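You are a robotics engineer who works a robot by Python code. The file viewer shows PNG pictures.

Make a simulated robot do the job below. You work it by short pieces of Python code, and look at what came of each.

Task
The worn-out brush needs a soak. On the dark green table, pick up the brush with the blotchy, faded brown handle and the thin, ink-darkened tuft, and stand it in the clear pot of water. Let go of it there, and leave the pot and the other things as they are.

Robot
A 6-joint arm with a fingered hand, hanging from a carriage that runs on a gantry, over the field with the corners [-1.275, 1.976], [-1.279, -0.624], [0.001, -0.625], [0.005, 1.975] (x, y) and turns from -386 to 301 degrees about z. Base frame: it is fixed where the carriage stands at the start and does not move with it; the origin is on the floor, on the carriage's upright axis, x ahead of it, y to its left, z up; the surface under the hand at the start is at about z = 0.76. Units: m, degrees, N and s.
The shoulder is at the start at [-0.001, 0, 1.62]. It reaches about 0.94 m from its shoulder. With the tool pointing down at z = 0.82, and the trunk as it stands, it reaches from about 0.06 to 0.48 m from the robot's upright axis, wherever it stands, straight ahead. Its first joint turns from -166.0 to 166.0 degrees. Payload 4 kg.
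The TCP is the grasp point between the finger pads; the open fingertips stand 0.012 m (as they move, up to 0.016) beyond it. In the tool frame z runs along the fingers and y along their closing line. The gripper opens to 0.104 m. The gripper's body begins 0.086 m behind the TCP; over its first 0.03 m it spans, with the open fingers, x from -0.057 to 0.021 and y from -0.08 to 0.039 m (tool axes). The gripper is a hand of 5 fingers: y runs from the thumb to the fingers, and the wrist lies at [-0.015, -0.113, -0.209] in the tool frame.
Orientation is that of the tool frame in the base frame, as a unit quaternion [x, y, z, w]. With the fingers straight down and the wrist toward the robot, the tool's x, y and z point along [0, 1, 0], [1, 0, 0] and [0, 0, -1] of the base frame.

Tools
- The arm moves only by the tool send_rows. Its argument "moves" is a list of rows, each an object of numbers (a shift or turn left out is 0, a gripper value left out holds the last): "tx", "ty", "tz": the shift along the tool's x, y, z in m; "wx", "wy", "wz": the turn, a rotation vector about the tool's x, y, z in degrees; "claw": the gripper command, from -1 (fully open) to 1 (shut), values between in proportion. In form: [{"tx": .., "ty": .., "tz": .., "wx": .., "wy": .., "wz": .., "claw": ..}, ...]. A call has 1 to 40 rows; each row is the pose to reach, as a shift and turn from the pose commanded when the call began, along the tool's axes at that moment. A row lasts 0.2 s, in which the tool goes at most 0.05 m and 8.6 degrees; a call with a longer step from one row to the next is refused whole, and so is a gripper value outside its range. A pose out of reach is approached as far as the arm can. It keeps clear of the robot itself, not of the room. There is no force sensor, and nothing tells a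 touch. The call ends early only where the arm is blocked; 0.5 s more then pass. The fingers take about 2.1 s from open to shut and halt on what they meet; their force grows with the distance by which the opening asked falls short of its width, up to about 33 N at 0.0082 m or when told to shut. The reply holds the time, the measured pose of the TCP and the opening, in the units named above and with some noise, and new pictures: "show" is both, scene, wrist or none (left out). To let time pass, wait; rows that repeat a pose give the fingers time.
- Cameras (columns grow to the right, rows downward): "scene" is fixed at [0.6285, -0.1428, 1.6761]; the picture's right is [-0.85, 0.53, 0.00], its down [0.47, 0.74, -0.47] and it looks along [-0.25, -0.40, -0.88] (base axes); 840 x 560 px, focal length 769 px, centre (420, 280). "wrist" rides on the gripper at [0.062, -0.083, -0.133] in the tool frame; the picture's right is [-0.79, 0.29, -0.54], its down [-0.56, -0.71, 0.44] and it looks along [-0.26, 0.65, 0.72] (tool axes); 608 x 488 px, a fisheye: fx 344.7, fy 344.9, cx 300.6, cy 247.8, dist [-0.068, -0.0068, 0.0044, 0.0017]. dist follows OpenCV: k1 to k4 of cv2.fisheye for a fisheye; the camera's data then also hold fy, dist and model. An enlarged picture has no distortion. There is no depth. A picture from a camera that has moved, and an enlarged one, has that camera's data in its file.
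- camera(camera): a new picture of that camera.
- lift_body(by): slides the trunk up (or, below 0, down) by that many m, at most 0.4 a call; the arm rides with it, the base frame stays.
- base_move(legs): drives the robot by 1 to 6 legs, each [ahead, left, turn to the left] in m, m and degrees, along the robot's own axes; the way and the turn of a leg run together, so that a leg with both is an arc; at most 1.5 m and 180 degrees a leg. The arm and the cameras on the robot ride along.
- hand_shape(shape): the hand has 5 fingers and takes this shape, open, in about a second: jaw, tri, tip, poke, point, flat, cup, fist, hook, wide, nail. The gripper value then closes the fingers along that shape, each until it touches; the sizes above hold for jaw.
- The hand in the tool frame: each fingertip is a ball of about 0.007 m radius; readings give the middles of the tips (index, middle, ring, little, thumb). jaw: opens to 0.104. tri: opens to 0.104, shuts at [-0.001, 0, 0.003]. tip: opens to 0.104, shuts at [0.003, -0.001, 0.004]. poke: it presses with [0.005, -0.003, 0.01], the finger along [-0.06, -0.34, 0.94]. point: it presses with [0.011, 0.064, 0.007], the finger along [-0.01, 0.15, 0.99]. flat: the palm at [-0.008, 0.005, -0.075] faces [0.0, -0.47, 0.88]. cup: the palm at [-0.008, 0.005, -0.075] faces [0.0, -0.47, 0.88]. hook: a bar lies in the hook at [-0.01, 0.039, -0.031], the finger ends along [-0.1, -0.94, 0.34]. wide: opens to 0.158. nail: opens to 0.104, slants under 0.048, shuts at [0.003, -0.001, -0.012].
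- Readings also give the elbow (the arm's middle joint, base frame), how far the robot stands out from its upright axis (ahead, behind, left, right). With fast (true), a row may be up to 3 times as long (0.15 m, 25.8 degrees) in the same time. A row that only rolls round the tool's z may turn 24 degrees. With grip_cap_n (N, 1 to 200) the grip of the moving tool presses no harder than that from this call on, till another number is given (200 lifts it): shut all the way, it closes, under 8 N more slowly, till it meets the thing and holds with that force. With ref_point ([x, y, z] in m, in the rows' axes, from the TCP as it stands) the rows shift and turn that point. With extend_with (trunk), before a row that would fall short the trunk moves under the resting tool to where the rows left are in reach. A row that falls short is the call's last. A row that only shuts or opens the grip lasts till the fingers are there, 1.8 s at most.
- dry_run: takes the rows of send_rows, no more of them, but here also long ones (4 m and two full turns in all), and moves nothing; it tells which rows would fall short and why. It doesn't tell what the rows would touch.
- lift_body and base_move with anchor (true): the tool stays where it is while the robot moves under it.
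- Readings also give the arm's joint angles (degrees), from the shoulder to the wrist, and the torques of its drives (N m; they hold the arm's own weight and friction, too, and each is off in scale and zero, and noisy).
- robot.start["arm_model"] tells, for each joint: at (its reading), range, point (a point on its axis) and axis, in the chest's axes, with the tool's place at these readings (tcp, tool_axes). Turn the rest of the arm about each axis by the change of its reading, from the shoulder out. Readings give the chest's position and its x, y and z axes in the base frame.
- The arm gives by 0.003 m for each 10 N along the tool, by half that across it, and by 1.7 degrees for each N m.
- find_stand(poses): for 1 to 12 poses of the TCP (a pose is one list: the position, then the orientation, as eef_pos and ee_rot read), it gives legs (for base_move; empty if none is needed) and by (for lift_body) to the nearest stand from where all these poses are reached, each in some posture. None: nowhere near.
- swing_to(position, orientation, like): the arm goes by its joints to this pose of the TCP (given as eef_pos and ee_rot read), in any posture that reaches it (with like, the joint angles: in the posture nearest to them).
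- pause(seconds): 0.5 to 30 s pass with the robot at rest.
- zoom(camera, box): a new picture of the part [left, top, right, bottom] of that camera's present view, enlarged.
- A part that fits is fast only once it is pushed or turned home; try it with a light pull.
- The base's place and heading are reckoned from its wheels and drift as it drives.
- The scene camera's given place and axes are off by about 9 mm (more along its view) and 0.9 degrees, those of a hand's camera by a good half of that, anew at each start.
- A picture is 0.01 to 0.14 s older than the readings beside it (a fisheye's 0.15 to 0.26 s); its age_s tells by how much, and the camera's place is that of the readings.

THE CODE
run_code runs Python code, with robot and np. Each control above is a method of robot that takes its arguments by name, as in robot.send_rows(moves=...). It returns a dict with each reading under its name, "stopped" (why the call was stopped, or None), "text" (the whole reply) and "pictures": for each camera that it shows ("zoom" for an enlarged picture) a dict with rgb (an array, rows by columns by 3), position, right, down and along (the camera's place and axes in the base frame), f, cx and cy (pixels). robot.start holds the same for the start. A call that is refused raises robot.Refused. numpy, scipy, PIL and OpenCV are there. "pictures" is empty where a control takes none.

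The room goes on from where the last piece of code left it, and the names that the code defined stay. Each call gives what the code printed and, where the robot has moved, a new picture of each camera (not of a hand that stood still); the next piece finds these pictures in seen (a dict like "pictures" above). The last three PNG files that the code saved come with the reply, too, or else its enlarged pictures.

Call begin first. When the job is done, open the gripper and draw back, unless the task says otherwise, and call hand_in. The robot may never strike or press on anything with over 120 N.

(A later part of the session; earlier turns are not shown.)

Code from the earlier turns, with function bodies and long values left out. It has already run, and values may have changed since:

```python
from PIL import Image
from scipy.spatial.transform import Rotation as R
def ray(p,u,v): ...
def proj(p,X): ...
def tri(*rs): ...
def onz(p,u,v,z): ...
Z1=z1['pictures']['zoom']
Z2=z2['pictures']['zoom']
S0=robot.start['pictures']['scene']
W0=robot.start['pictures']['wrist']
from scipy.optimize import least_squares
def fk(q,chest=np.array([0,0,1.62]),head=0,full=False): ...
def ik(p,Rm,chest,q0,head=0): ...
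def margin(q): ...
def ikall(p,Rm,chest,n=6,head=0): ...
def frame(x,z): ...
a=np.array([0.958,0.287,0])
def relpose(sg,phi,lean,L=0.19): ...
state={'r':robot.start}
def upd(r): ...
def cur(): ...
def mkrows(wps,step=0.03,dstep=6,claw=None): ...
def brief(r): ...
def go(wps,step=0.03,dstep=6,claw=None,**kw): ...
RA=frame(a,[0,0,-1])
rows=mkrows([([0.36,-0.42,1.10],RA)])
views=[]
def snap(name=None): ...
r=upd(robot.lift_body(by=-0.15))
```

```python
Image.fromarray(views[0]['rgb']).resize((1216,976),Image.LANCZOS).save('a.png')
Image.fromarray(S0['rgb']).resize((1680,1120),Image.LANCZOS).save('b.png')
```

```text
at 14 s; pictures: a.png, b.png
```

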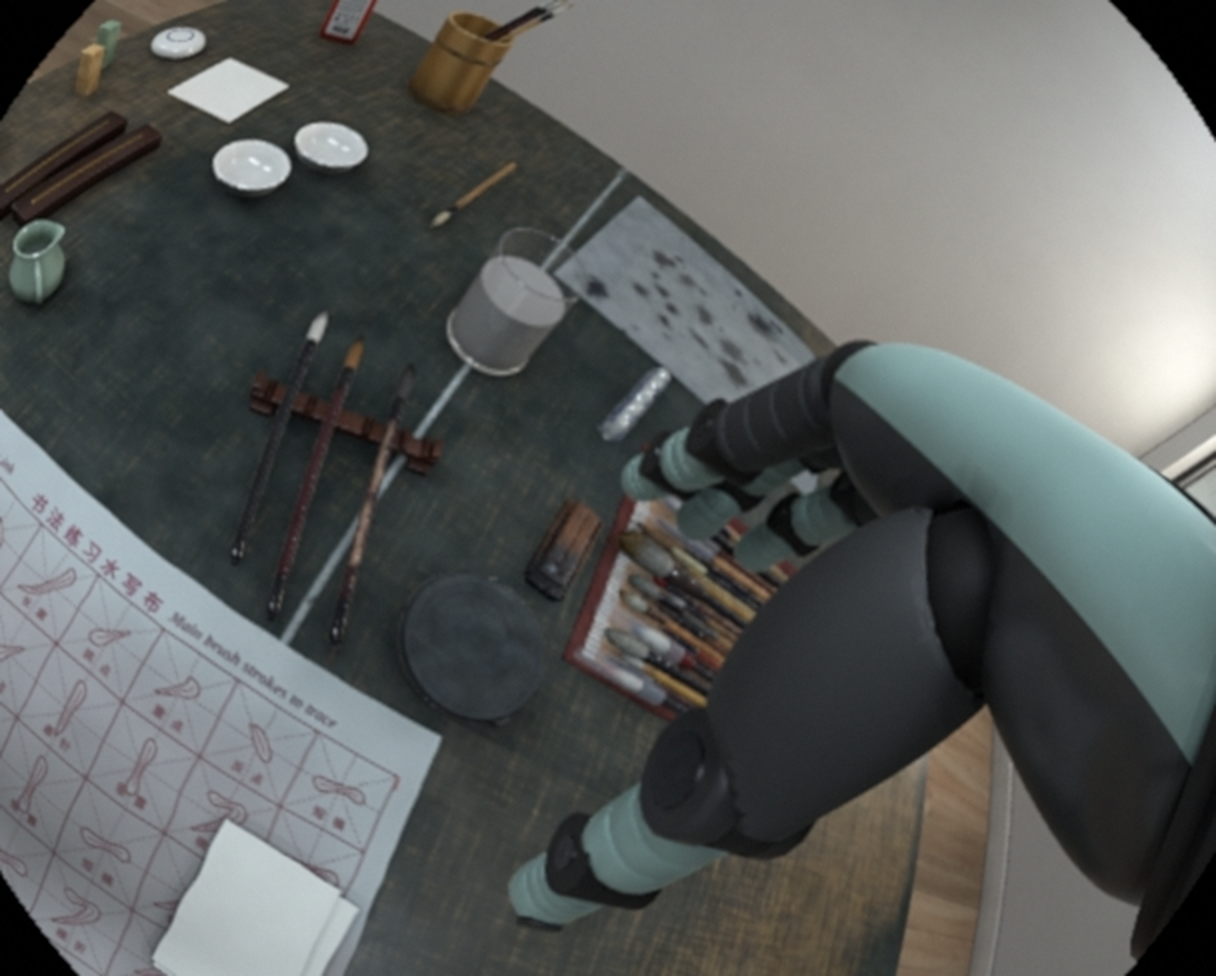

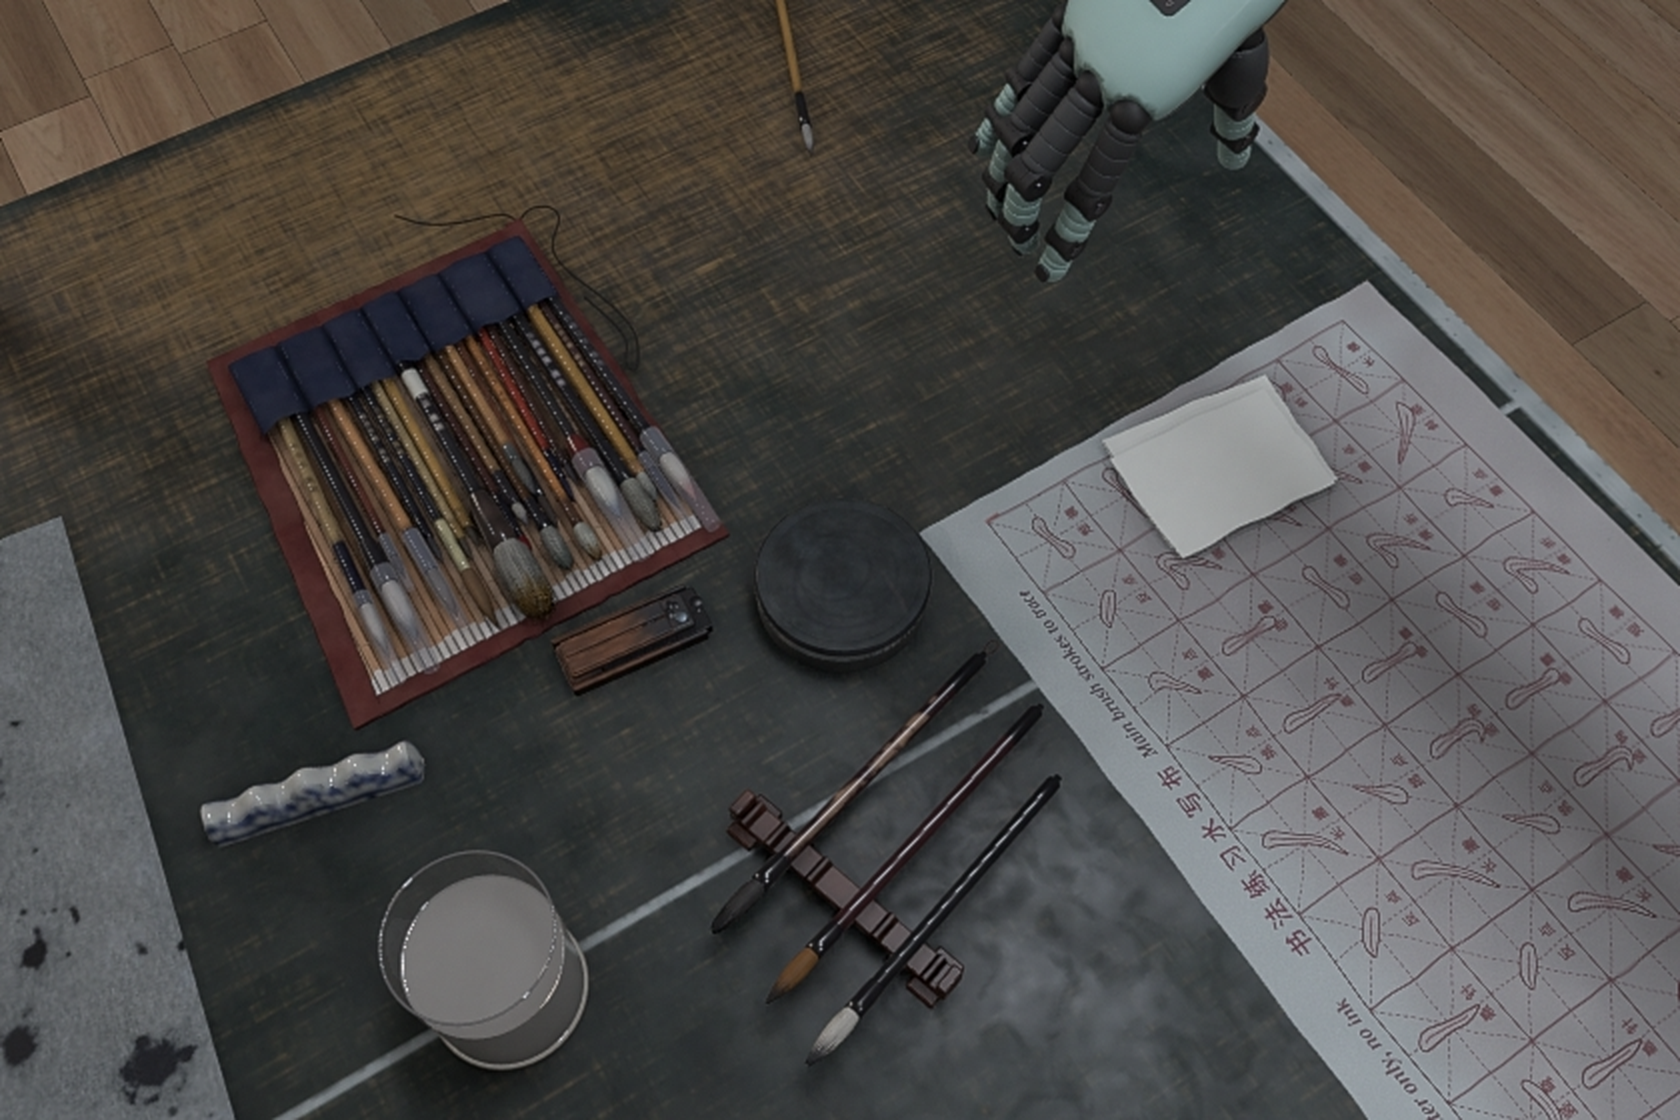

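```python
obs={
'pc':{'S':(920,531),0:(441,737),1:(507,709),2:(617,660),3:(703,544),4:(846,815)},
'gc':{'S':(989,518),0:(397,776),1:(538,763),2:(657,730),3:(739,603),4:(858,863)},
'lp':{'S':(1035,684),0:(285,643),1:(401,834),2:(487,834),3:(608,677),4:(757,914),5:(545,836)},
'r1':{'S':(355,728),1:(262,318),2:(304,190),3:(421,157),4:(679,394),5:(558,235)},
'r2':{'S':(729,535),0:(564,657),1:(459,550),2:(550,461),3:(644,384)},
'f1':{'S':(62,517),1:(385,180),2:(440,80),3:(515,72),4:(756,295),5:(692,188)},
'f2':{0:(555,273),1:(30,295),2:(27,161),3:(162,110),4:(434,268)},
'blot':{'S':(155,1062),0:(595,288),1:(67,253),2:(78,123),4:(476,243),5:(364,95)},
'tip':{'S':(714,931),0:(412,367),1:(113,573),2:(91,458),3:(278,343),4:(562,606),5:(314,352)},
'end':{'S':(984,654),0:(335,643),1:(412,784),2:(506,765),3:(624,614),5:(587,776)},
'fer':{'S':(760,883),1:(158,611),2:(143,511),3:(331,386),5:(348,413)},
'tip2':{'S':(767,1002),0:(361,339),1:(66,624),2:(16,527),3:(207,391),4:(498,645),5:(221,369)},
'end2':{'S':(1041,706),0:(272,617),1:(381,842),2:(464,848),3:(592,683),5:(517,835)},
'end3':{'S':(1059,777),0:(235,562),1:(319,867),2:(379,888),3:(524,715),4:(690,939),5:(417,835)},
'tis':{'S':(1183,557),0:(226,819),1:(565,930),2:(692,940),3:(812,828)},
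}
def corr(p,d):
    B=np.c_[p['right'],p['down'],p['along']]
    B2=B@R.from_rotvec(d[3:6]).as_matrix()
    q=dict(p);q['position']=np.array(p['position'])+B@d[:3];q['right'],q['down'],q['along']=B2.T
    return q
names=list(obs)
def cam(k): return S0 if k=='S' else views[k]
X0=np.array([tri(*[ray(cam(k),u/2,v/2) for k,(u,v) in obs[n].items()])[0] for n in names])
nv=6
def res(x,verbose=False):
    dw,ds=x[:6],x[6:12];dv=x[12:12+6*nv].reshape(nv,6);X=x[12+6*nv:].reshape(-1,3)
    cs={k:corr(views[k],dw+dv[k]) for k in range(nv)};cs['S']=corr(S0,ds)
    r=[]
    for n,P in zip(names,X):
        e=[proj(cs[k],P)-np.array(uv)/2 for k,uv in obs[n].items()]
        if verbose: print(n,P,np.round(np.linalg.norm(e,axis=1),1))
        r+=list(np.ravel(e)/0.7)
    r+=list(dw[:3]/0.004)+list(dw[3:]/np.radians(0.5))+list(ds[:3]/0.008)+list(ds[3:]/np.radians(0.8))
    r+=list(np.ravel(dv[:,:3])/0.0007)+list(np.ravel(dv[:,3:])/np.radians(0.12))
    return np.array(r)
s=least_squares(res,np.r_[np.zeros(12+6*nv),X0.ravel()],loss='soft_l1',x_scale=0.01)
res(s.x,True);DW,DS=s.x[:6],s.x[6:12]
print(DW[:3],np.degrees(DW[3:]),DS[:3],np.degrees(DS[3:]))
cov=np.linalg.inv(s.jac.T@s.jac);sd=np.sqrt(np.diag(cov));print(sd[:12],sd[12+6*nv:].reshape(-1,3)[8:10])
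PT=dict(zip(names,s.x[12+6*nv:].reshape(-1,3)))
p0=np.array(robot.start['eef_pos']);R0=R.from_quat(robot.start['ee_rot']).as_matrix()
for f in robot.start['fingertips']:
    P=p0+R0@np.array(f);print(2*proj(corr(W0,DW),P),2*proj(W0,P),2*proj(corr(S0,DS),P))
```

```text
pc [ 0.3023 -0.5579  0.7641] [0.6 0.2 0.1 0.4 0.5 1.8]
gc [ 0.2576 -0.5401  0.768 ] [0.6 0.8 0.3 0.4 0.4 0.7]
lp [ 0.3    -0.4243  0.7629] [0.4 0.6 0.4 0.5 1.1 0.6 0.6]
r1 [ 0.6878 -0.6247  0.7648] [0.4 0.3 0.3 0.5 0.5 0.2]
r2 [ 0.4154 -0.6232  0.7681] [1.1 0.4 0.6 0.2 0.4]
f1 [ 0.7981 -0.8701  0.767 ] [0.6 0.2 0.5 0.4 1.1 0.7]
f2 [ 0.8397 -0.4387  0.7655] [0.3 0.2 0.2 0.5 0.1]
blot [ 0.8664 -0.4918  0.7657] [0.3 0.6 0.5 0.8 0.4 0.6]
tip [ 0.558  -0.3849  0.7937] [0.8 0.5 0.4 0.5 0.1 0.3 0.6]
end [ 0.319  -0.456   0.7723] [0.3 0.2 0.7 0.9 0.3 0.5]
fer [ 0.5205 -0.395   0.7923] [0.6 1.6 0.7 0.2 0.6]
tip2 [ 0.5522 -0.3334  0.7949] [0.5 1.8 0.7 0.2 0.4 0.1 0.9]
end2 [ 0.3081 -0.4074  0.7713] [0.1 0.4 0.6 0.6 0.7 0.5]
end3 [ 0.3265 -0.3628  0.7706] [0.7 0.2 1.3 0.7 0.2 1.  0.2]
tis [ 0.1629 -0.4456  0.7733] [ 1.6  0.4  2.4  1.  26.2]
[-0.0042 -0.0058  0.0005] [0.6671 0.1461 0.0559] [ 0.0029 -0.0093  0.0012] [ 0.0044 -0.1908 -0.905 ]
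[0.003  0.0031 0.0032 0.0045 0.0032 0.004  0.0055 0.0072 0.0046 0.0069
 0.0054 0.0045] [[0.0015 0.0018 0.0052]
 [0.0014 0.0015 0.0054]]
[640.1506 487.6663] [627.7231 460.0709] [1053.299   274.9235]
[692.9427 525.8927] [681.057  499.0361] [1026.4825  246.5556]
[747.9843 557.0832] [736.71   530.9738] [1003.1789  213.474 ]
[839.4808 582.5652] [828.8785 556.8889] [984.3907 151.771 ]
[543.5048 893.5619] [524.5105 863.5289] [1234.7972  159.5464]
at 14 s; pictures: none, as the robot has not moved
```

```python
del obs['tis'];names=list(obs)
FT=[p0+R0@np.array(f) for f in robot.start['fingertips']]
fto={0:(645,479),1:(701,517),2:(758,549),4:(542,890)}
def res2(x,verbose=False):
    r=list(res(x,verbose))
    c=corr(W0,x[:6])
    for i,uv in fto.items(): r+=list((proj(c,FT[i])-np.array(uv)/2)/1.8)
    X=dict(zip(names,x[12+6*nv:].reshape(-1,3)))
    zs=np.array([X[n][2] for n in ('lp','f1','f2','blot','pc')])
    r+=list((zs-zs.mean())/0.001)
    return np.array(r)
s=least_squares(res2,np.r_[np.zeros(12+6*nv),np.ravel([PT[n] for n in names])],loss='soft_l1',x_scale=0.01)
res2(s.x,True);DW,DS=s.x[:6],s.x[6:12];DV=s.x[12:12+6*nv].reshape(nv,6)
print(DW[:3],np.degrees(DW[3:]),DS[:3],np.degrees(DS[3:]))
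PT=dict(zip(names,s.x[12+6*nv:].reshape(-1,3)))
CV={k:corr(views[k],DW+DV[k]) for k in range(nv)};CS=corr(S0,DS);CZ2=corr(Z2,DS);CZ1=corr(Z1,DS)
def fitcircle(data,x0):
    def f(x):
        r=[]
        for c,uvs in data:
            for u,v in uvs:
                P=onz(c,u,v,x[2]);r.append(np.hypot(P[0]-x[0],P[1]-x[1])-x[3])
        return r
    s=least_squares(f,x0,x_scale=0.01);return s.x,np.abs(s.fun).max()
h=lambda L:[(u/2,v/2) for u,v in L]
rim=fitcircle([(CZ2,[(380,96),(196,280),(523,245),(335,419),(247,155),(468,365)]),
 (CV[3],h([(265,52),(200,85),(347,96),(280,127)])),(CV[2],h([(100,100),(159,135),(60,203)])),(CV[5],h([(370,57),(466,110),(410,139),(316,85)])),(CV[4],h([(565,283),(529,315),(610,407)]))],[0.68,-0.43,0.87,0.045])
wat=fitcircle([(CZ2,[(400,140),(236,315),(370,445),(540,280)]),(CV[3],h([(250,102),(186,138),(322,145),(255,181)])),(CV[4],h([(540,326),(499,362),(625,405),(585,444)]))],[0.68,-0.43,0.83,0.045])
base=fitcircle([(CZ2,[(585,340),(425,503),(330,468),(540,448)]),(CV[3],h([(166,235),(225,277),(292,238)])),(CV[5],h([(263,232),(335,287),(392,258)])),(CV[4],h([(445,432),(520,506)]))],[0.68,-0.43,0.765,0.045])
print(rim,wat,base)
d=PT['tip']-PT['end'];print(np.linalg.norm(d),d/np.linalg.norm(d));d=PT['fer']-PT['end'];print(np.linalg.norm(d),d/np.linalg.norm(d))
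print('ink',fitcircle([(CS,h([(757,575),(930,575),(845,502),(845,655)])),(CV[2],h([(450,555),(535,478),(636,590),(550,675)]))],[0.37,-0.55,0.79,0.05]))
```

```text
pc [ 0.3012 -0.5581  0.7599] [0.5 0.1 0.3 0.4 0.3 1.7]
gc [ 0.2565 -0.5404  0.764 ] [0.6 0.7 0.5 0.4 0.5 0.6]
lp [ 0.2987 -0.4243  0.7595] [0.2 0.8 0.2 0.6 1.1 0.5 0.5]
r1 [ 0.6873 -0.6247  0.7594] [0.3 0.3 0.3 0.5 0.5 0.3]
r2 [ 0.4145 -0.6234  0.7635] [1.1 0.3 0.6 0.3 0.5]
f1 [ 0.799  -0.8716  0.7601] [0.7 0.2 0.4 0.3 1.  0.7]
f2 [ 0.8392 -0.4381  0.76  ] [0.2 0.3 0.4 0.5 0.1]
blot [ 0.866  -0.4913  0.76  ] [0.4 0.7 0.6 0.7 0.4 0.7]
tip [ 0.5567 -0.3846  0.7895] [0.8 0.6 0.5 0.6 0.1 0.2 0.6]
end [ 0.3177 -0.4562  0.7683] [0.3 0.3 0.5 0.8 0.1 0.5]
fer [ 0.519  -0.3947  0.7882] [0.6 1.7 0.7 0.2 0.6]
tip2 [ 0.5506 -0.333   0.7908] [0.5 1.9 0.7 0.2 0.5 0.1 0.9]
end2 [ 0.3067 -0.4076  0.7673] [0.1 0.5 0.4 0.5 0.6 0.4]
end3 [ 0.3249 -0.3629  0.7667] [0.6 0.3 1.2 0.6 0.2 1.  0.1]
[-0.0053 -0.0034  0.0033] [ 0.6093  0.0442 -0.0864] [ 0.0067 -0.0096  0.0052] [-0.0946 -0.3634 -1.013 ]
(array([ 0.674 , -0.4255,  0.8761,  0.0452]), np.float64(0.0019489344334074413)) (array([ 0.6736, -0.4248,  0.8375,  0.044 ]), np.float64(0.0012907739823951256)) (array([ 0.6741, -0.4256,  0.7602,  0.0467]), np.float64(0.0009744137995908453))
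0.2503587427889499 [0.9544 0.2862 0.0845]
0.21147451023889366 [0.9521 0.291  0.094 ]
ink (array([ 0.3708, -0.5435,  0.7892,  0.0563]), np.float64(0.001394539151202523))
at 14 s; pictures: none, as the robot has not moved
```

```python
u=np.array([0.953,0.288,0.092]);u/=np.linalg.norm(u)
E=np.array([0.3177,-0.4562,0.7678])
RG=frame(np.array([u[0],u[1],0]),[0,0,-1])
go([([0.394,-0.433,0.90],RG)])
r=upd(robot.hand_shape(shape='tri'));print(r['fingertips'])
def claw(c,n=1,**kw):
    r=upd(robot.send_rows(moves=[{'claw':c}]*n,**kw));print('claw',c,'w',r['gripper_width'],r['fingertips'],r['stopped']);return r
claw(0.4,3);snap('a.png');claw(0.77,3);snap('b.png');claw(0.4,3)
```

```text
t 15.3 pos [0.3921, -0.4328, 0.901] rot [0.989, 0.148, 0.001, 0.0] w 0.1036 q [37.8, 20.3, 0.0, 72.4, 37.5, -55.1, -2.8] chest [-0.0002, 0.0004, 1.4722] stopped None
[[0.0107, 0.0583, 0.003], [-0.0104, 0.059, 0.0036], [-0.0263, -0.0076, -0.0514], [-0.0418, -0.0113, -0.056], [-0.0004, -0.0594, 0.0011]]
claw 0.4 w 0.029 [[0.007, 0.0223, 0.0043], [-0.0101, 0.0231, 0.0038], [-0.0268, -0.0064, -0.0549], [-0.0428, -0.0092, -0.0611], [0.0002, -0.0247, 0.0031]] None
claw 0.77 w 0.0121 [[0.0072, 0.0127, 0.004], [-0.0102, 0.0135, 0.0037], [-0.0268, -0.0064, -0.0549], [-0.0421, -0.0097, -0.0618], [-0.0002, -0.014, 0.0033]] None
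claw 0.4 w 0.0295 [[0.0076, 0.0234, 0.0032], [-0.0102, 0.0215, 0.0043], [-0.0268, -0.0064, -0.0549], [-0.0423, -0.0086, -0.0626], [-0.0005, -0.0229, 0.0023]] None
at 22 s; pictures: scene, wrist, a.png, b.png
```

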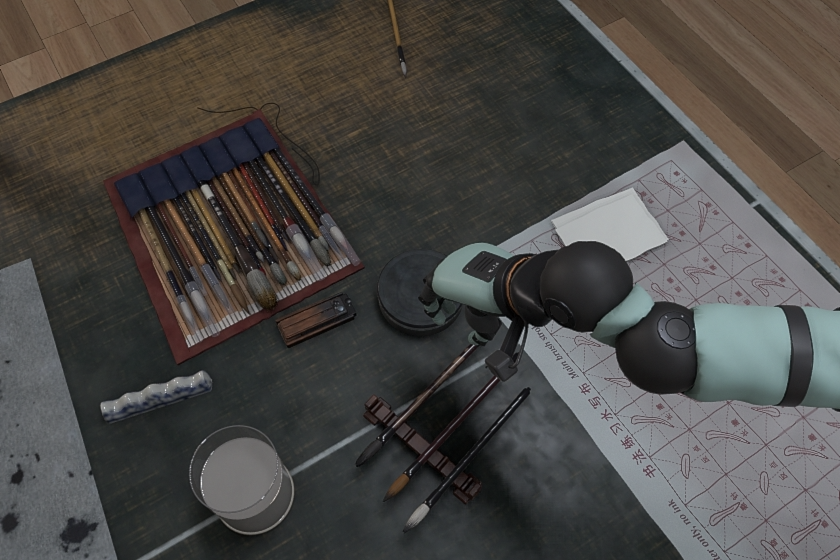

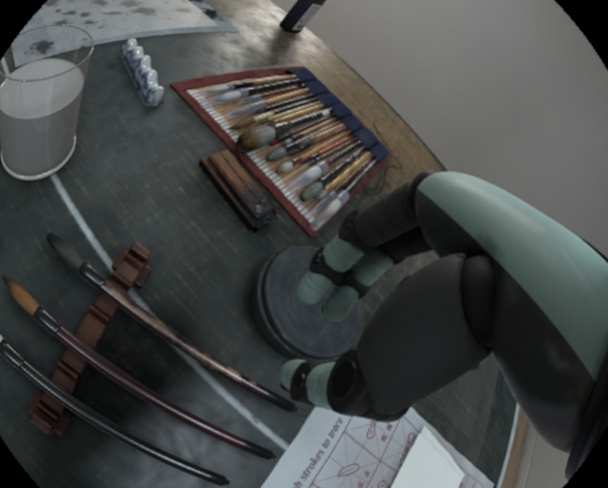

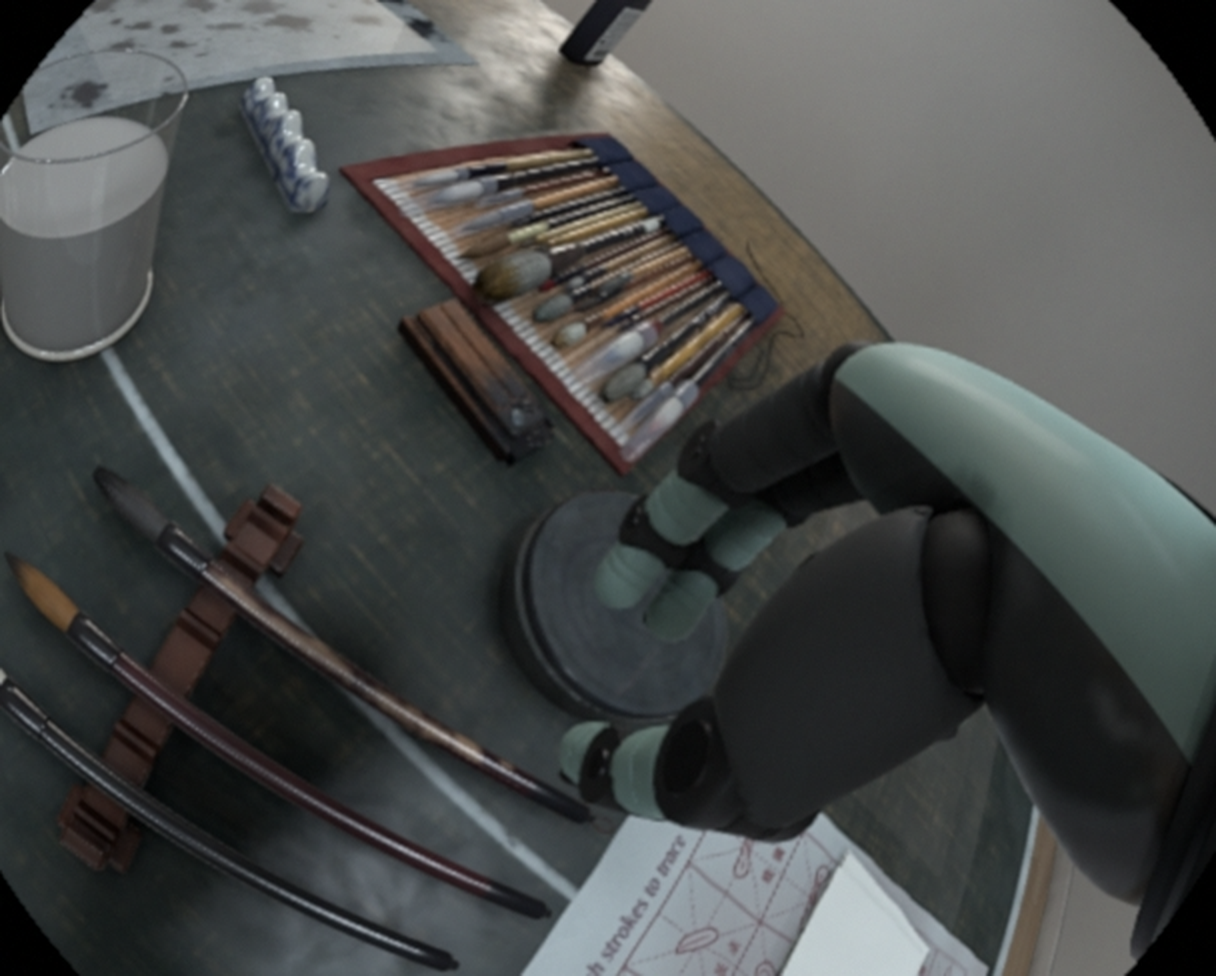

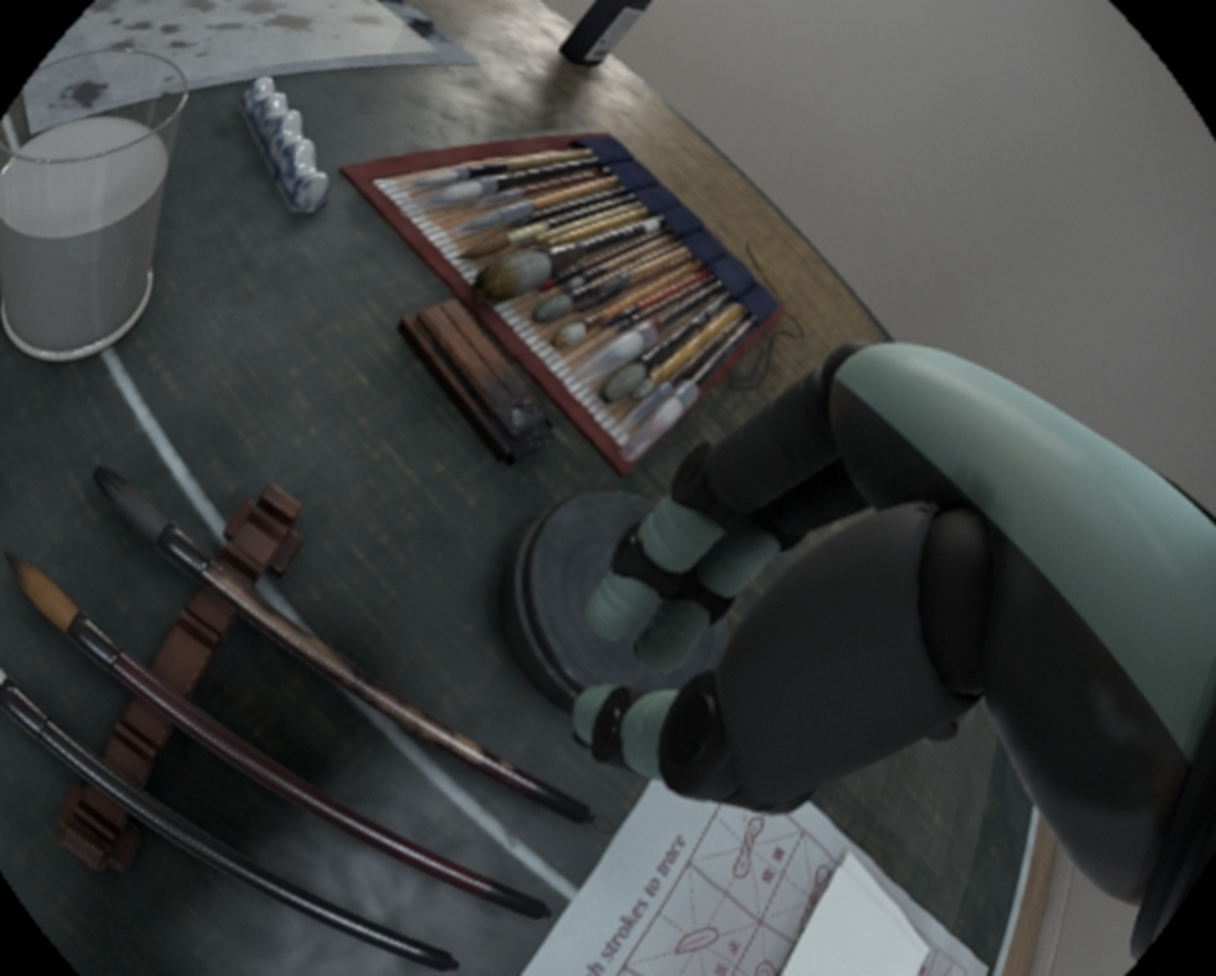

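```python
from PIL import ImageDraw
RG=frame(u,np.array([0,0,-1])-u*(u@np.array([0,0,-1])))
Gp=E+0.078*u;print(Gp)
def overlay(p,d,P,name,sc=2,lines=()):
    c=corr(p,d);im=Image.fromarray(p['rgb']);im=im.resize((im.width*sc,im.height*sc),Image.LANCZOS);dr=ImageDraw.Draw(im)
    for X in P:
        x,y=proj(c,X)*sc;dr.ellipse([x-2,y-2,x+2,y+2],fill=(255,255,0))
    for X in lines:
        x,y=proj(c,X)*sc;dr.ellipse([x-2,y-2,x+2,y+2],fill=(255,0,0))
    im.save(name)
def tips():
    p,Rm=cur();return [p+Rm@np.array(f) for f in state['r']['fingertips']]
go([(Gp+[0,0,0.045],RG)],step=0.015)
r=upd(robot.pause(seconds=0.5));brief(r)
p=snap();overlay(p,DW,[E+u*s for s in np.linspace(0,0.25,11)],'a.png',lines=tips())
z=robot.zoom(camera='scene',box=[380,270,560,440])['pictures']['zoom'];overlay(z,DS,[E+u*s for s in np.linspace(0,0.25,11)],'b.png',sc=1,lines=tips())
```

```text
[ 0.392  -0.4337  0.775 ]
t 23.8 pos [0.3925, -0.436, 0.8197] rot [0.988, 0.144, 0.045, -0.006] w 0.0299 q [42.5, 20.3, 0.0, 57.3, 19.3, -41.1, 15.2] chest [-0.0002, 0.0004, 1.4722] stopped None
t 24.3 pos [0.3923, -0.4358, 0.8194] rot [0.989, 0.144, 0.045, -0.006] w 0.0299 q [42.5, 20.3, 0.0, 57.3, 19.3, -41.1, 15.2] chest [-0.0002, 0.0004, 1.4722] stopped None
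at 25 s; pictures: scene, wrist, a.png, b.png
```

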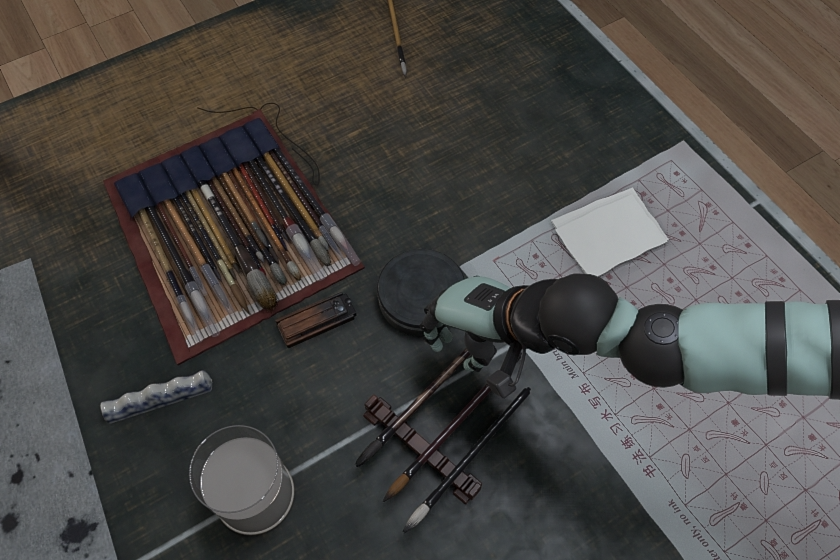

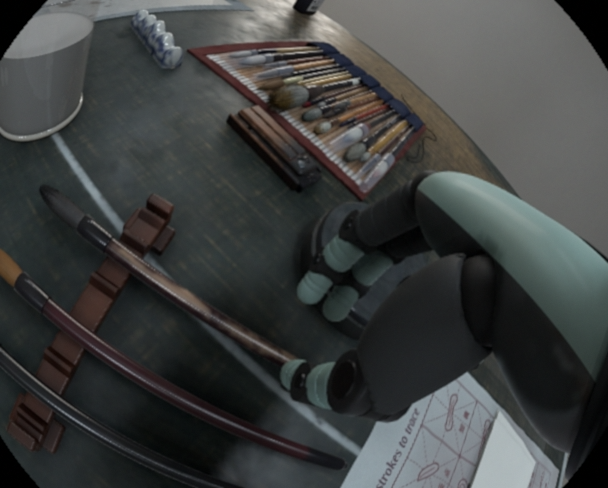

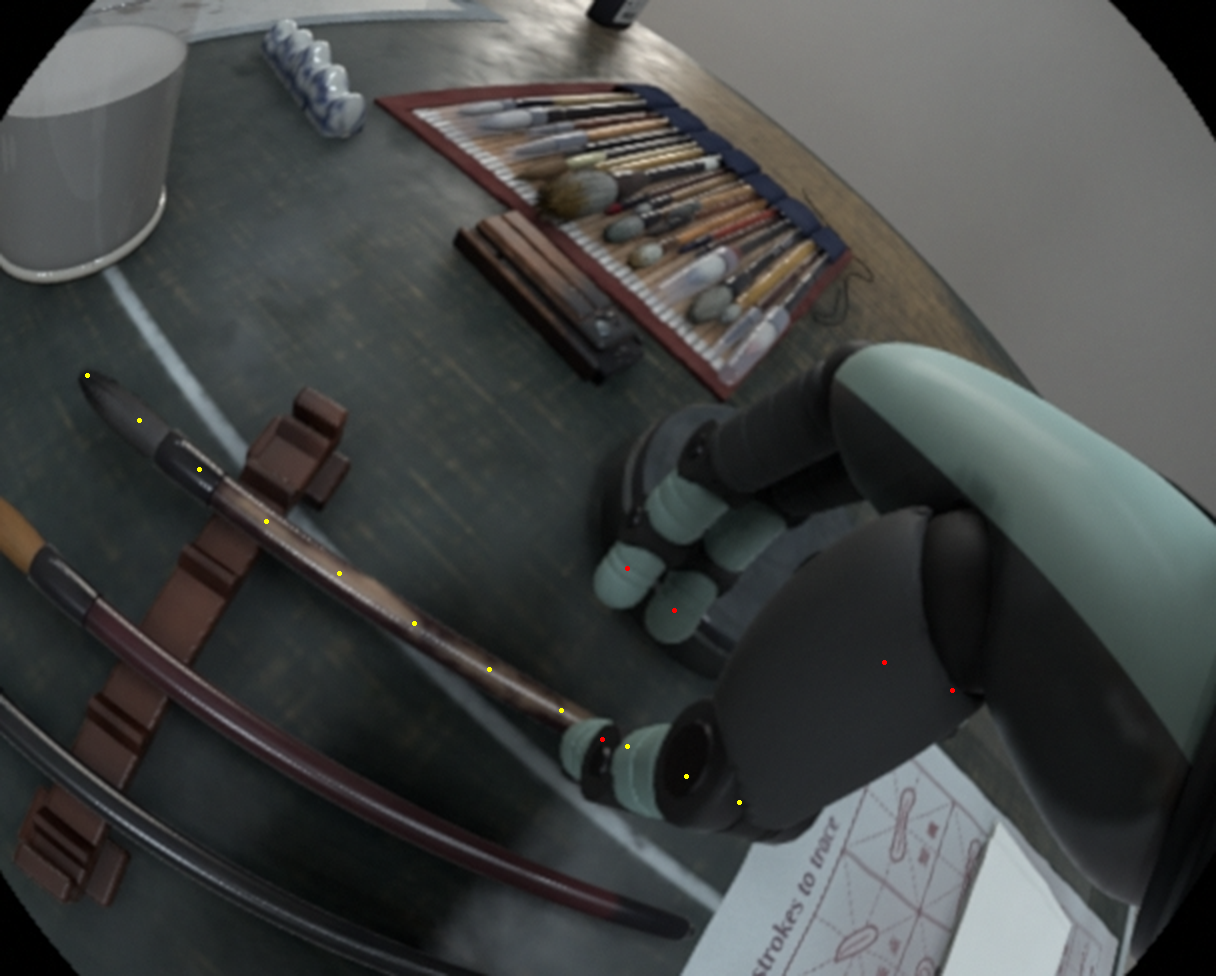

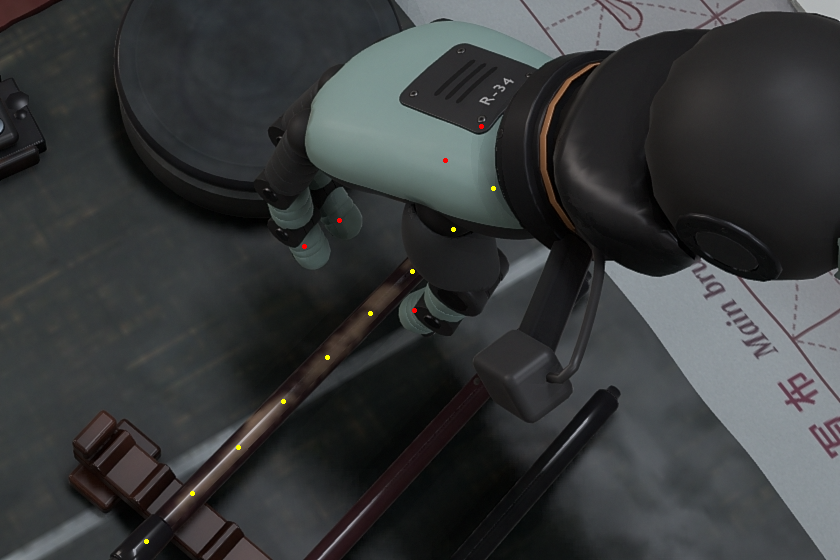

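```python
go([(Gp+[0,0,0.02],RG)],step=0.008)
r=upd(robot.pause(seconds=0.5));brief(r);print(r['joint torques'])
go([(Gp+[0,0,0.001],RG)],step=0.004)
r=upd(robot.pause(seconds=0.5));brief(r);print(r['joint torques'],r['fingertips'])
p=snap();overlay(p,DW,[E+u*s for s in np.linspace(0,0.25,11)],'a.png',lines=tips())
z=robot.zoom(camera='scene',box=[380,290,540,440])['pictures']['zoom'];overlay(z,DS,[E+u*s for s in np.linspace(0,0.25,11)],'b.png',sc=1,lines=tips())
z=robot.zoom(camera='wrist',box=[220,220,420,420])['pictures']['zoom'];Image.fromarray(z['rgb']).save('c.png')
```

```text
t 26.0 pos [0.3923, -0.4328, 0.7963] rot [0.988, 0.144, 0.045, -0.006] w 0.0299 q [42.4, 21.9, 0.0, 50.1, 17.9, -35.8, 17.4] chest [-0.0002, 0.0004, 1.4722] stopped None
t 26.5 pos [0.3921, -0.4326, 0.7961] rot [0.988, 0.147, 0.045, -0.005] w 0.0299 q [42.6, 21.8, 0.0, 50.2, 17.5, -35.8, 17.2] chest [-0.0003, 0.0004, 1.4722] stopped None
[0.03, 13.68, -0.1, 5.66, 0.16, 0.78, -0.09]
t 28.1 pos [0.393, -0.4344, 0.7738] rot [0.988, 0.146, 0.046, -0.009] w 0.0299 q [43.1, 24.6, 0.0, 41.6, 15.8, -30.3, 19.5] chest [-0.0002, 0.0003, 1.4722] stopped None
t 28.6 pos [0.393, -0.4341, 0.7738] rot [0.988, 0.146, 0.046, -0.009] w 0.0299 q [43.1, 24.5, 0.0, 41.7, 15.8, -30.4, 19.5] chest [-0.0002, 0.0004, 1.4722] stopped None
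[-0.24, 14.25, -0.19, 5.37, 0.29, 0.71, -0.06] [[0.0076, 0.0234, 0.0032], [-0.0102, 0.0215, 0.0043], [-0.0268, -0.0064, -0.0549], [-0.0423, -0.0086, -0.0626], [-0.0005, -0.0229, 0.0023]]
at 29 s; pictures: scene, wrist, a.png, b.png, c.png
```

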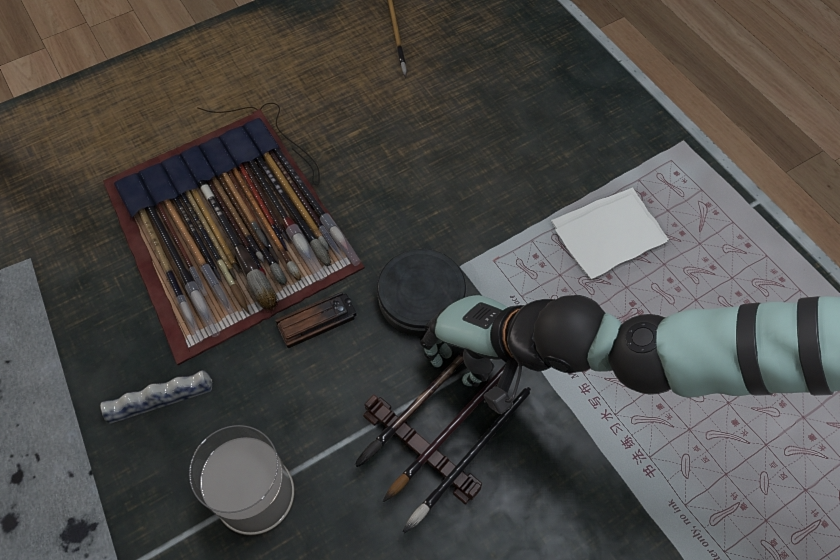

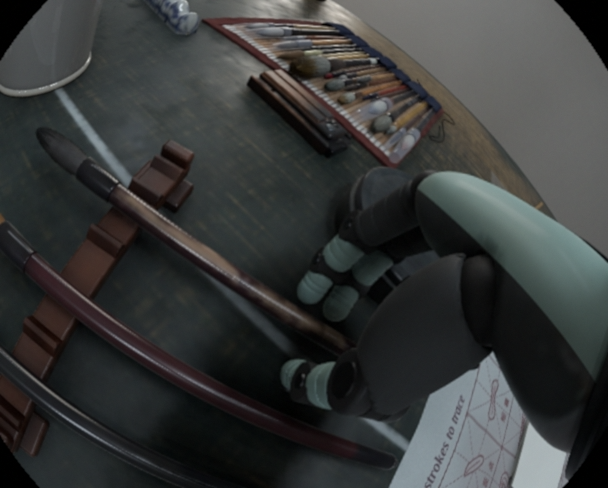

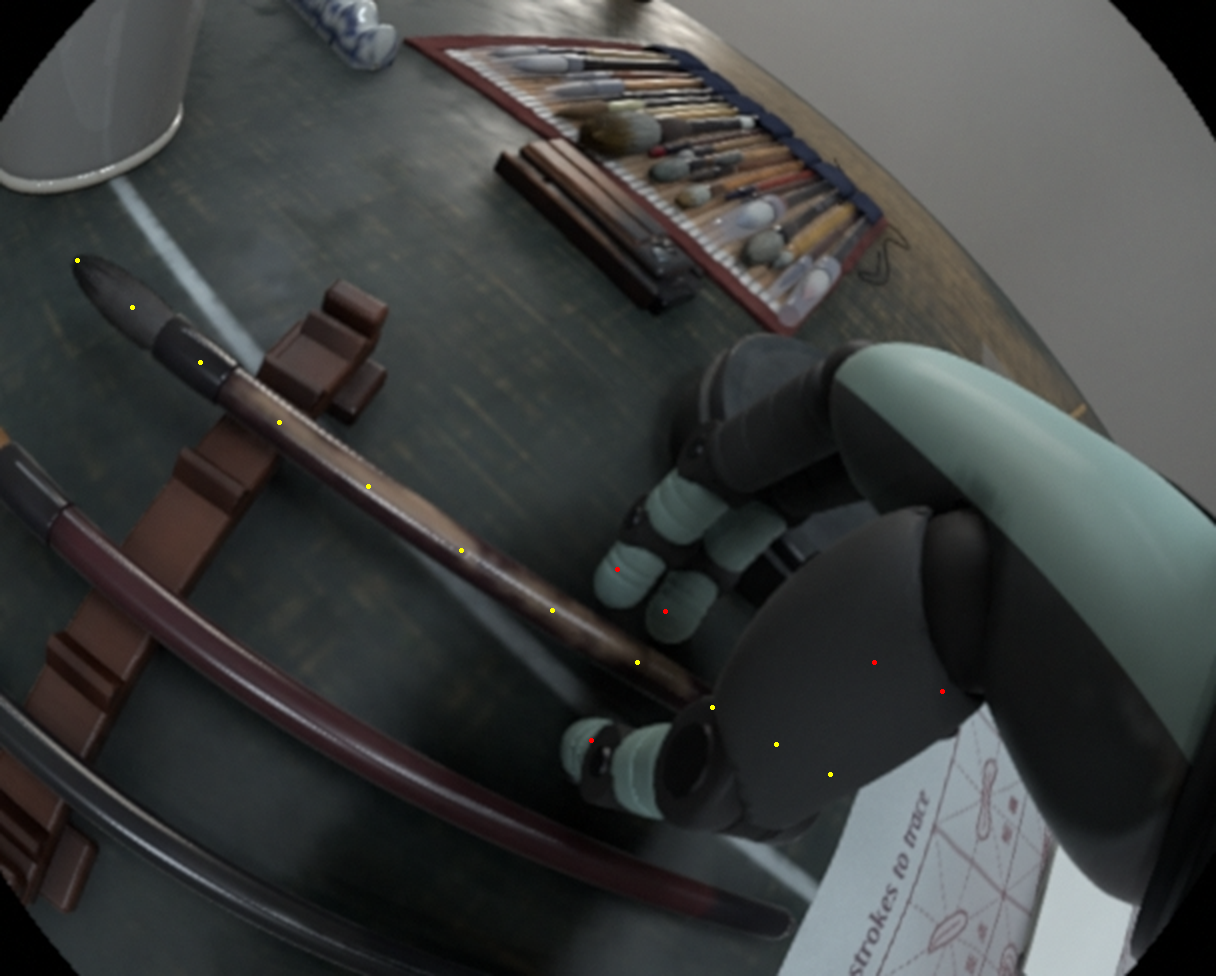

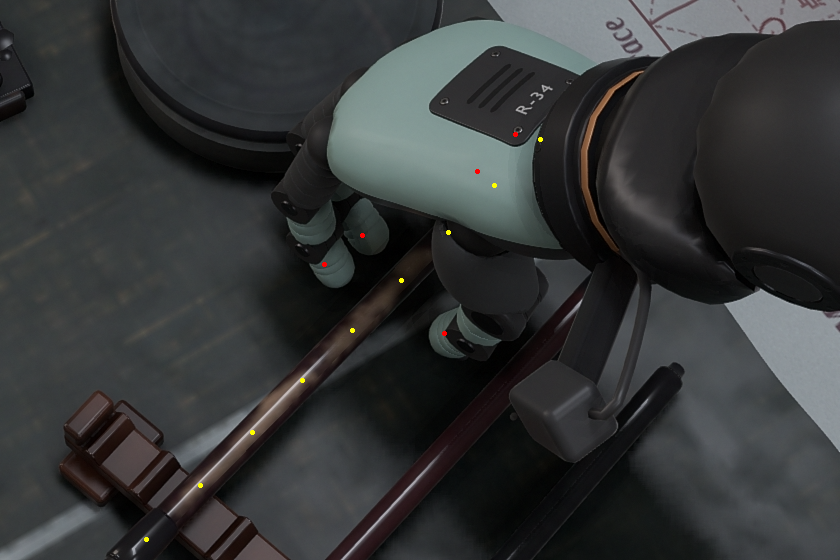

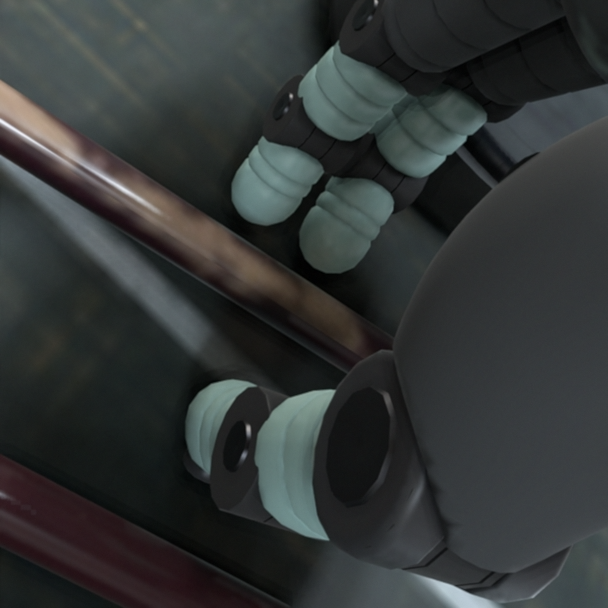

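```python
claw(0.65,2,grip_cap_n=7)
r=claw(1.0,6,grip_cap_n=7);brief(r)
r=claw(1.0,3,grip_cap_n=12);brief(r)
p=snap();overlay(p,DW,[E+u*s for s in np.linspace(0,0.25,11)],'a.png',lines=tips())
z=robot.zoom(camera='scene',box=[350,310,550,480])['pictures']['zoom'];overlay(z,DS,[E+u*s for s in np.linspace(0,0.25,11)],'b.png',sc=1,lines=tips())
z=robot.zoom(camera='wrist',box=[220,220,420,420])['pictures']['zoom'];Image.fromarray(z['rgb']).save('c.png')
```

```text
claw 0.65 w 0.0188 [[0.0071, 0.0158, 0.004], [-0.0101, 0.016, 0.0033], [-0.0257, -0.0065, -0.0557], [-0.0419, -0.0101, -0.0626], [0.0003, -0.0169, 0.0034]] None
claw 1.0 w 0.0058 [[0.0062, 0.01, 0.0043], [-0.0103, 0.0082, 0.0036], [-0.027, -0.0065, -0.0628], [-0.0415, -0.0091, -0.0679], [0.0, -0.011, 0.0026]] None
t 32.2 pos [0.3929, -0.4341, 0.7737] rot [0.988, 0.146, 0.046, -0.009] w 0.0058 q [43.1, 24.5, 0.0, 41.7, 15.8, -30.4, 19.5] chest [-0.0002, 0.0004, 1.4722] stopped None
claw 1.0 w 0.0049 [[0.0059, 0.005, 0.0032], [-0.0097, 0.0046, 0.0011], [-0.0269, -0.0052, -0.0653], [-0.0429, -0.0063, -0.071], [-0.0002, -0.0029, 0.0003]] None
t 33.0 pos [0.393, -0.4341, 0.7738] rot [0.988, 0.146, 0.046, -0.009] w 0.0049 q [43.1, 24.5, 0.0, 41.7, 15.8, -30.4, 19.5] chest [-0.0002, 0.0004, 1.4722] stopped None
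at 35 s; pictures: scene, wrist, a.png, b.png, c.png
```

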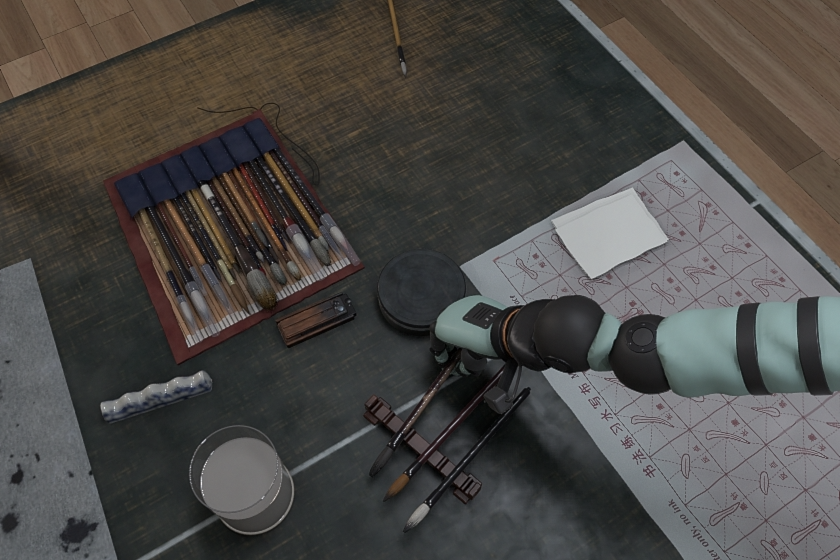

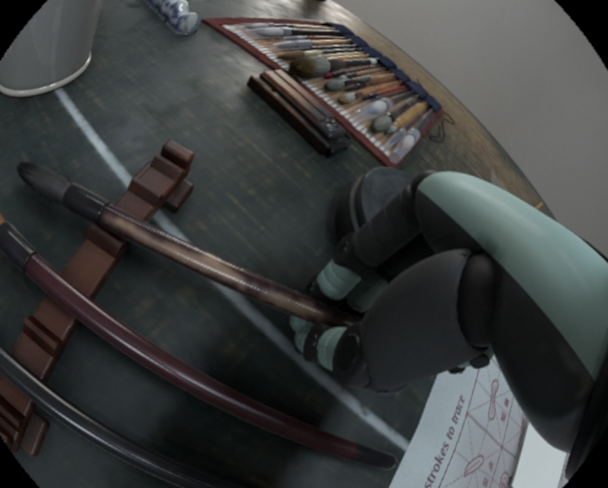

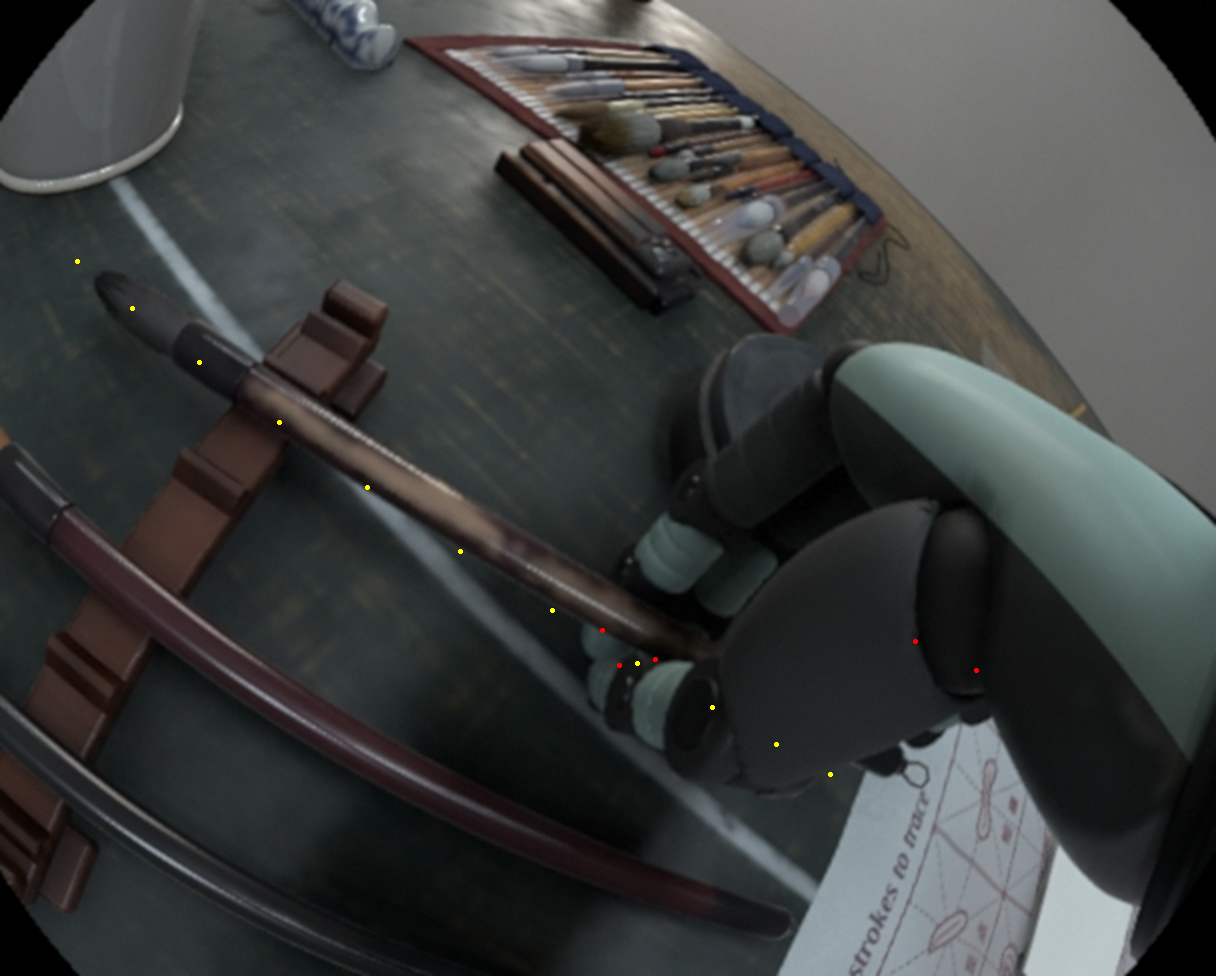

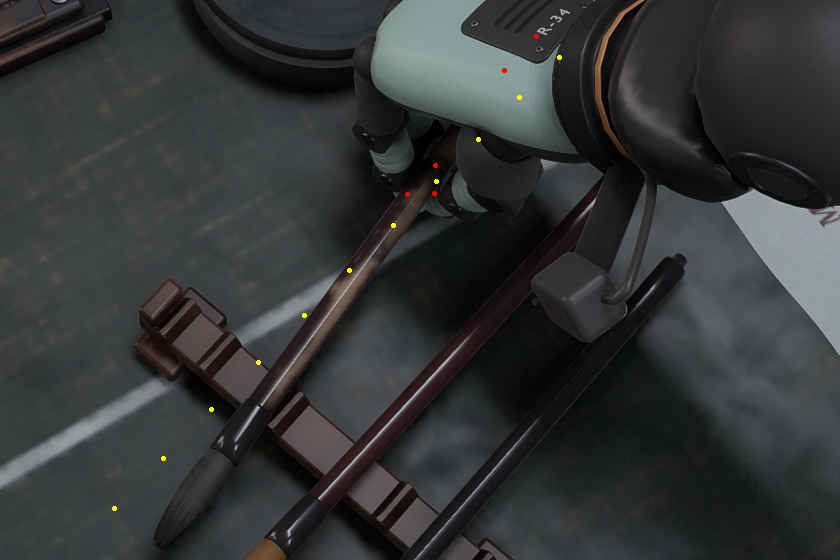

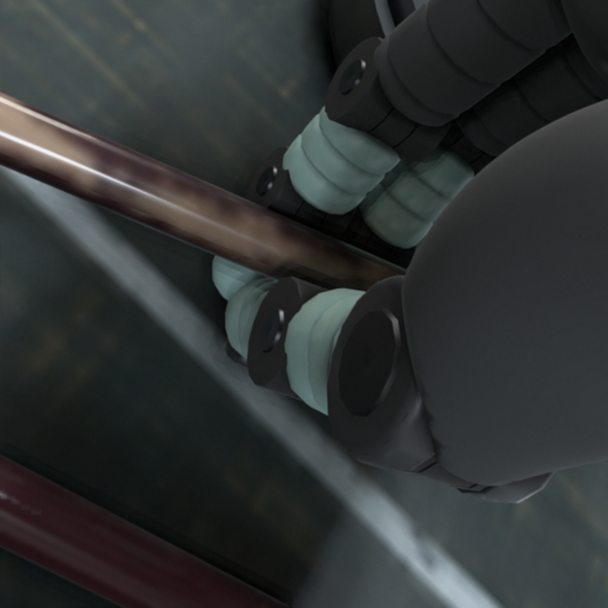

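```python
r=upd(robot.pause(seconds=1.0));brief(r);print(r['fingertips'])
pw=snap('a.png')
zs=robot.zoom(camera='scene',box=[350,330,530,490])['pictures']['zoom'];Image.fromarray(zs['rgb']).save('b.png')
zw=robot.zoom(camera='wrist',box=[260,240,480,420])['pictures']['zoom'];Image.fromarray(np.clip(zw['rgb']*1.7,0,255).astype('uint8')).save('c.png')
```

```text
t 36.4 pos [0.393, -0.4341, 0.7738] rot [0.988, 0.146, 0.046, -0.009] w 0.0005 q [43.1, 24.5, 0.0, 41.7, 15.8, -30.4, 19.5] chest [-0.0002, 0.0004, 1.4722] stopped None
[[0.0065, 0.0059, 0.0039], [-0.0096, 0.0018, 0.0013], [-0.0269, -0.0036, -0.0652], [-0.0428, -0.007, -0.0714], [0.0002, -0.0034, 0.0009]]
at 38 s; pictures: scene, wrist, a.png, b.png, c.png
```

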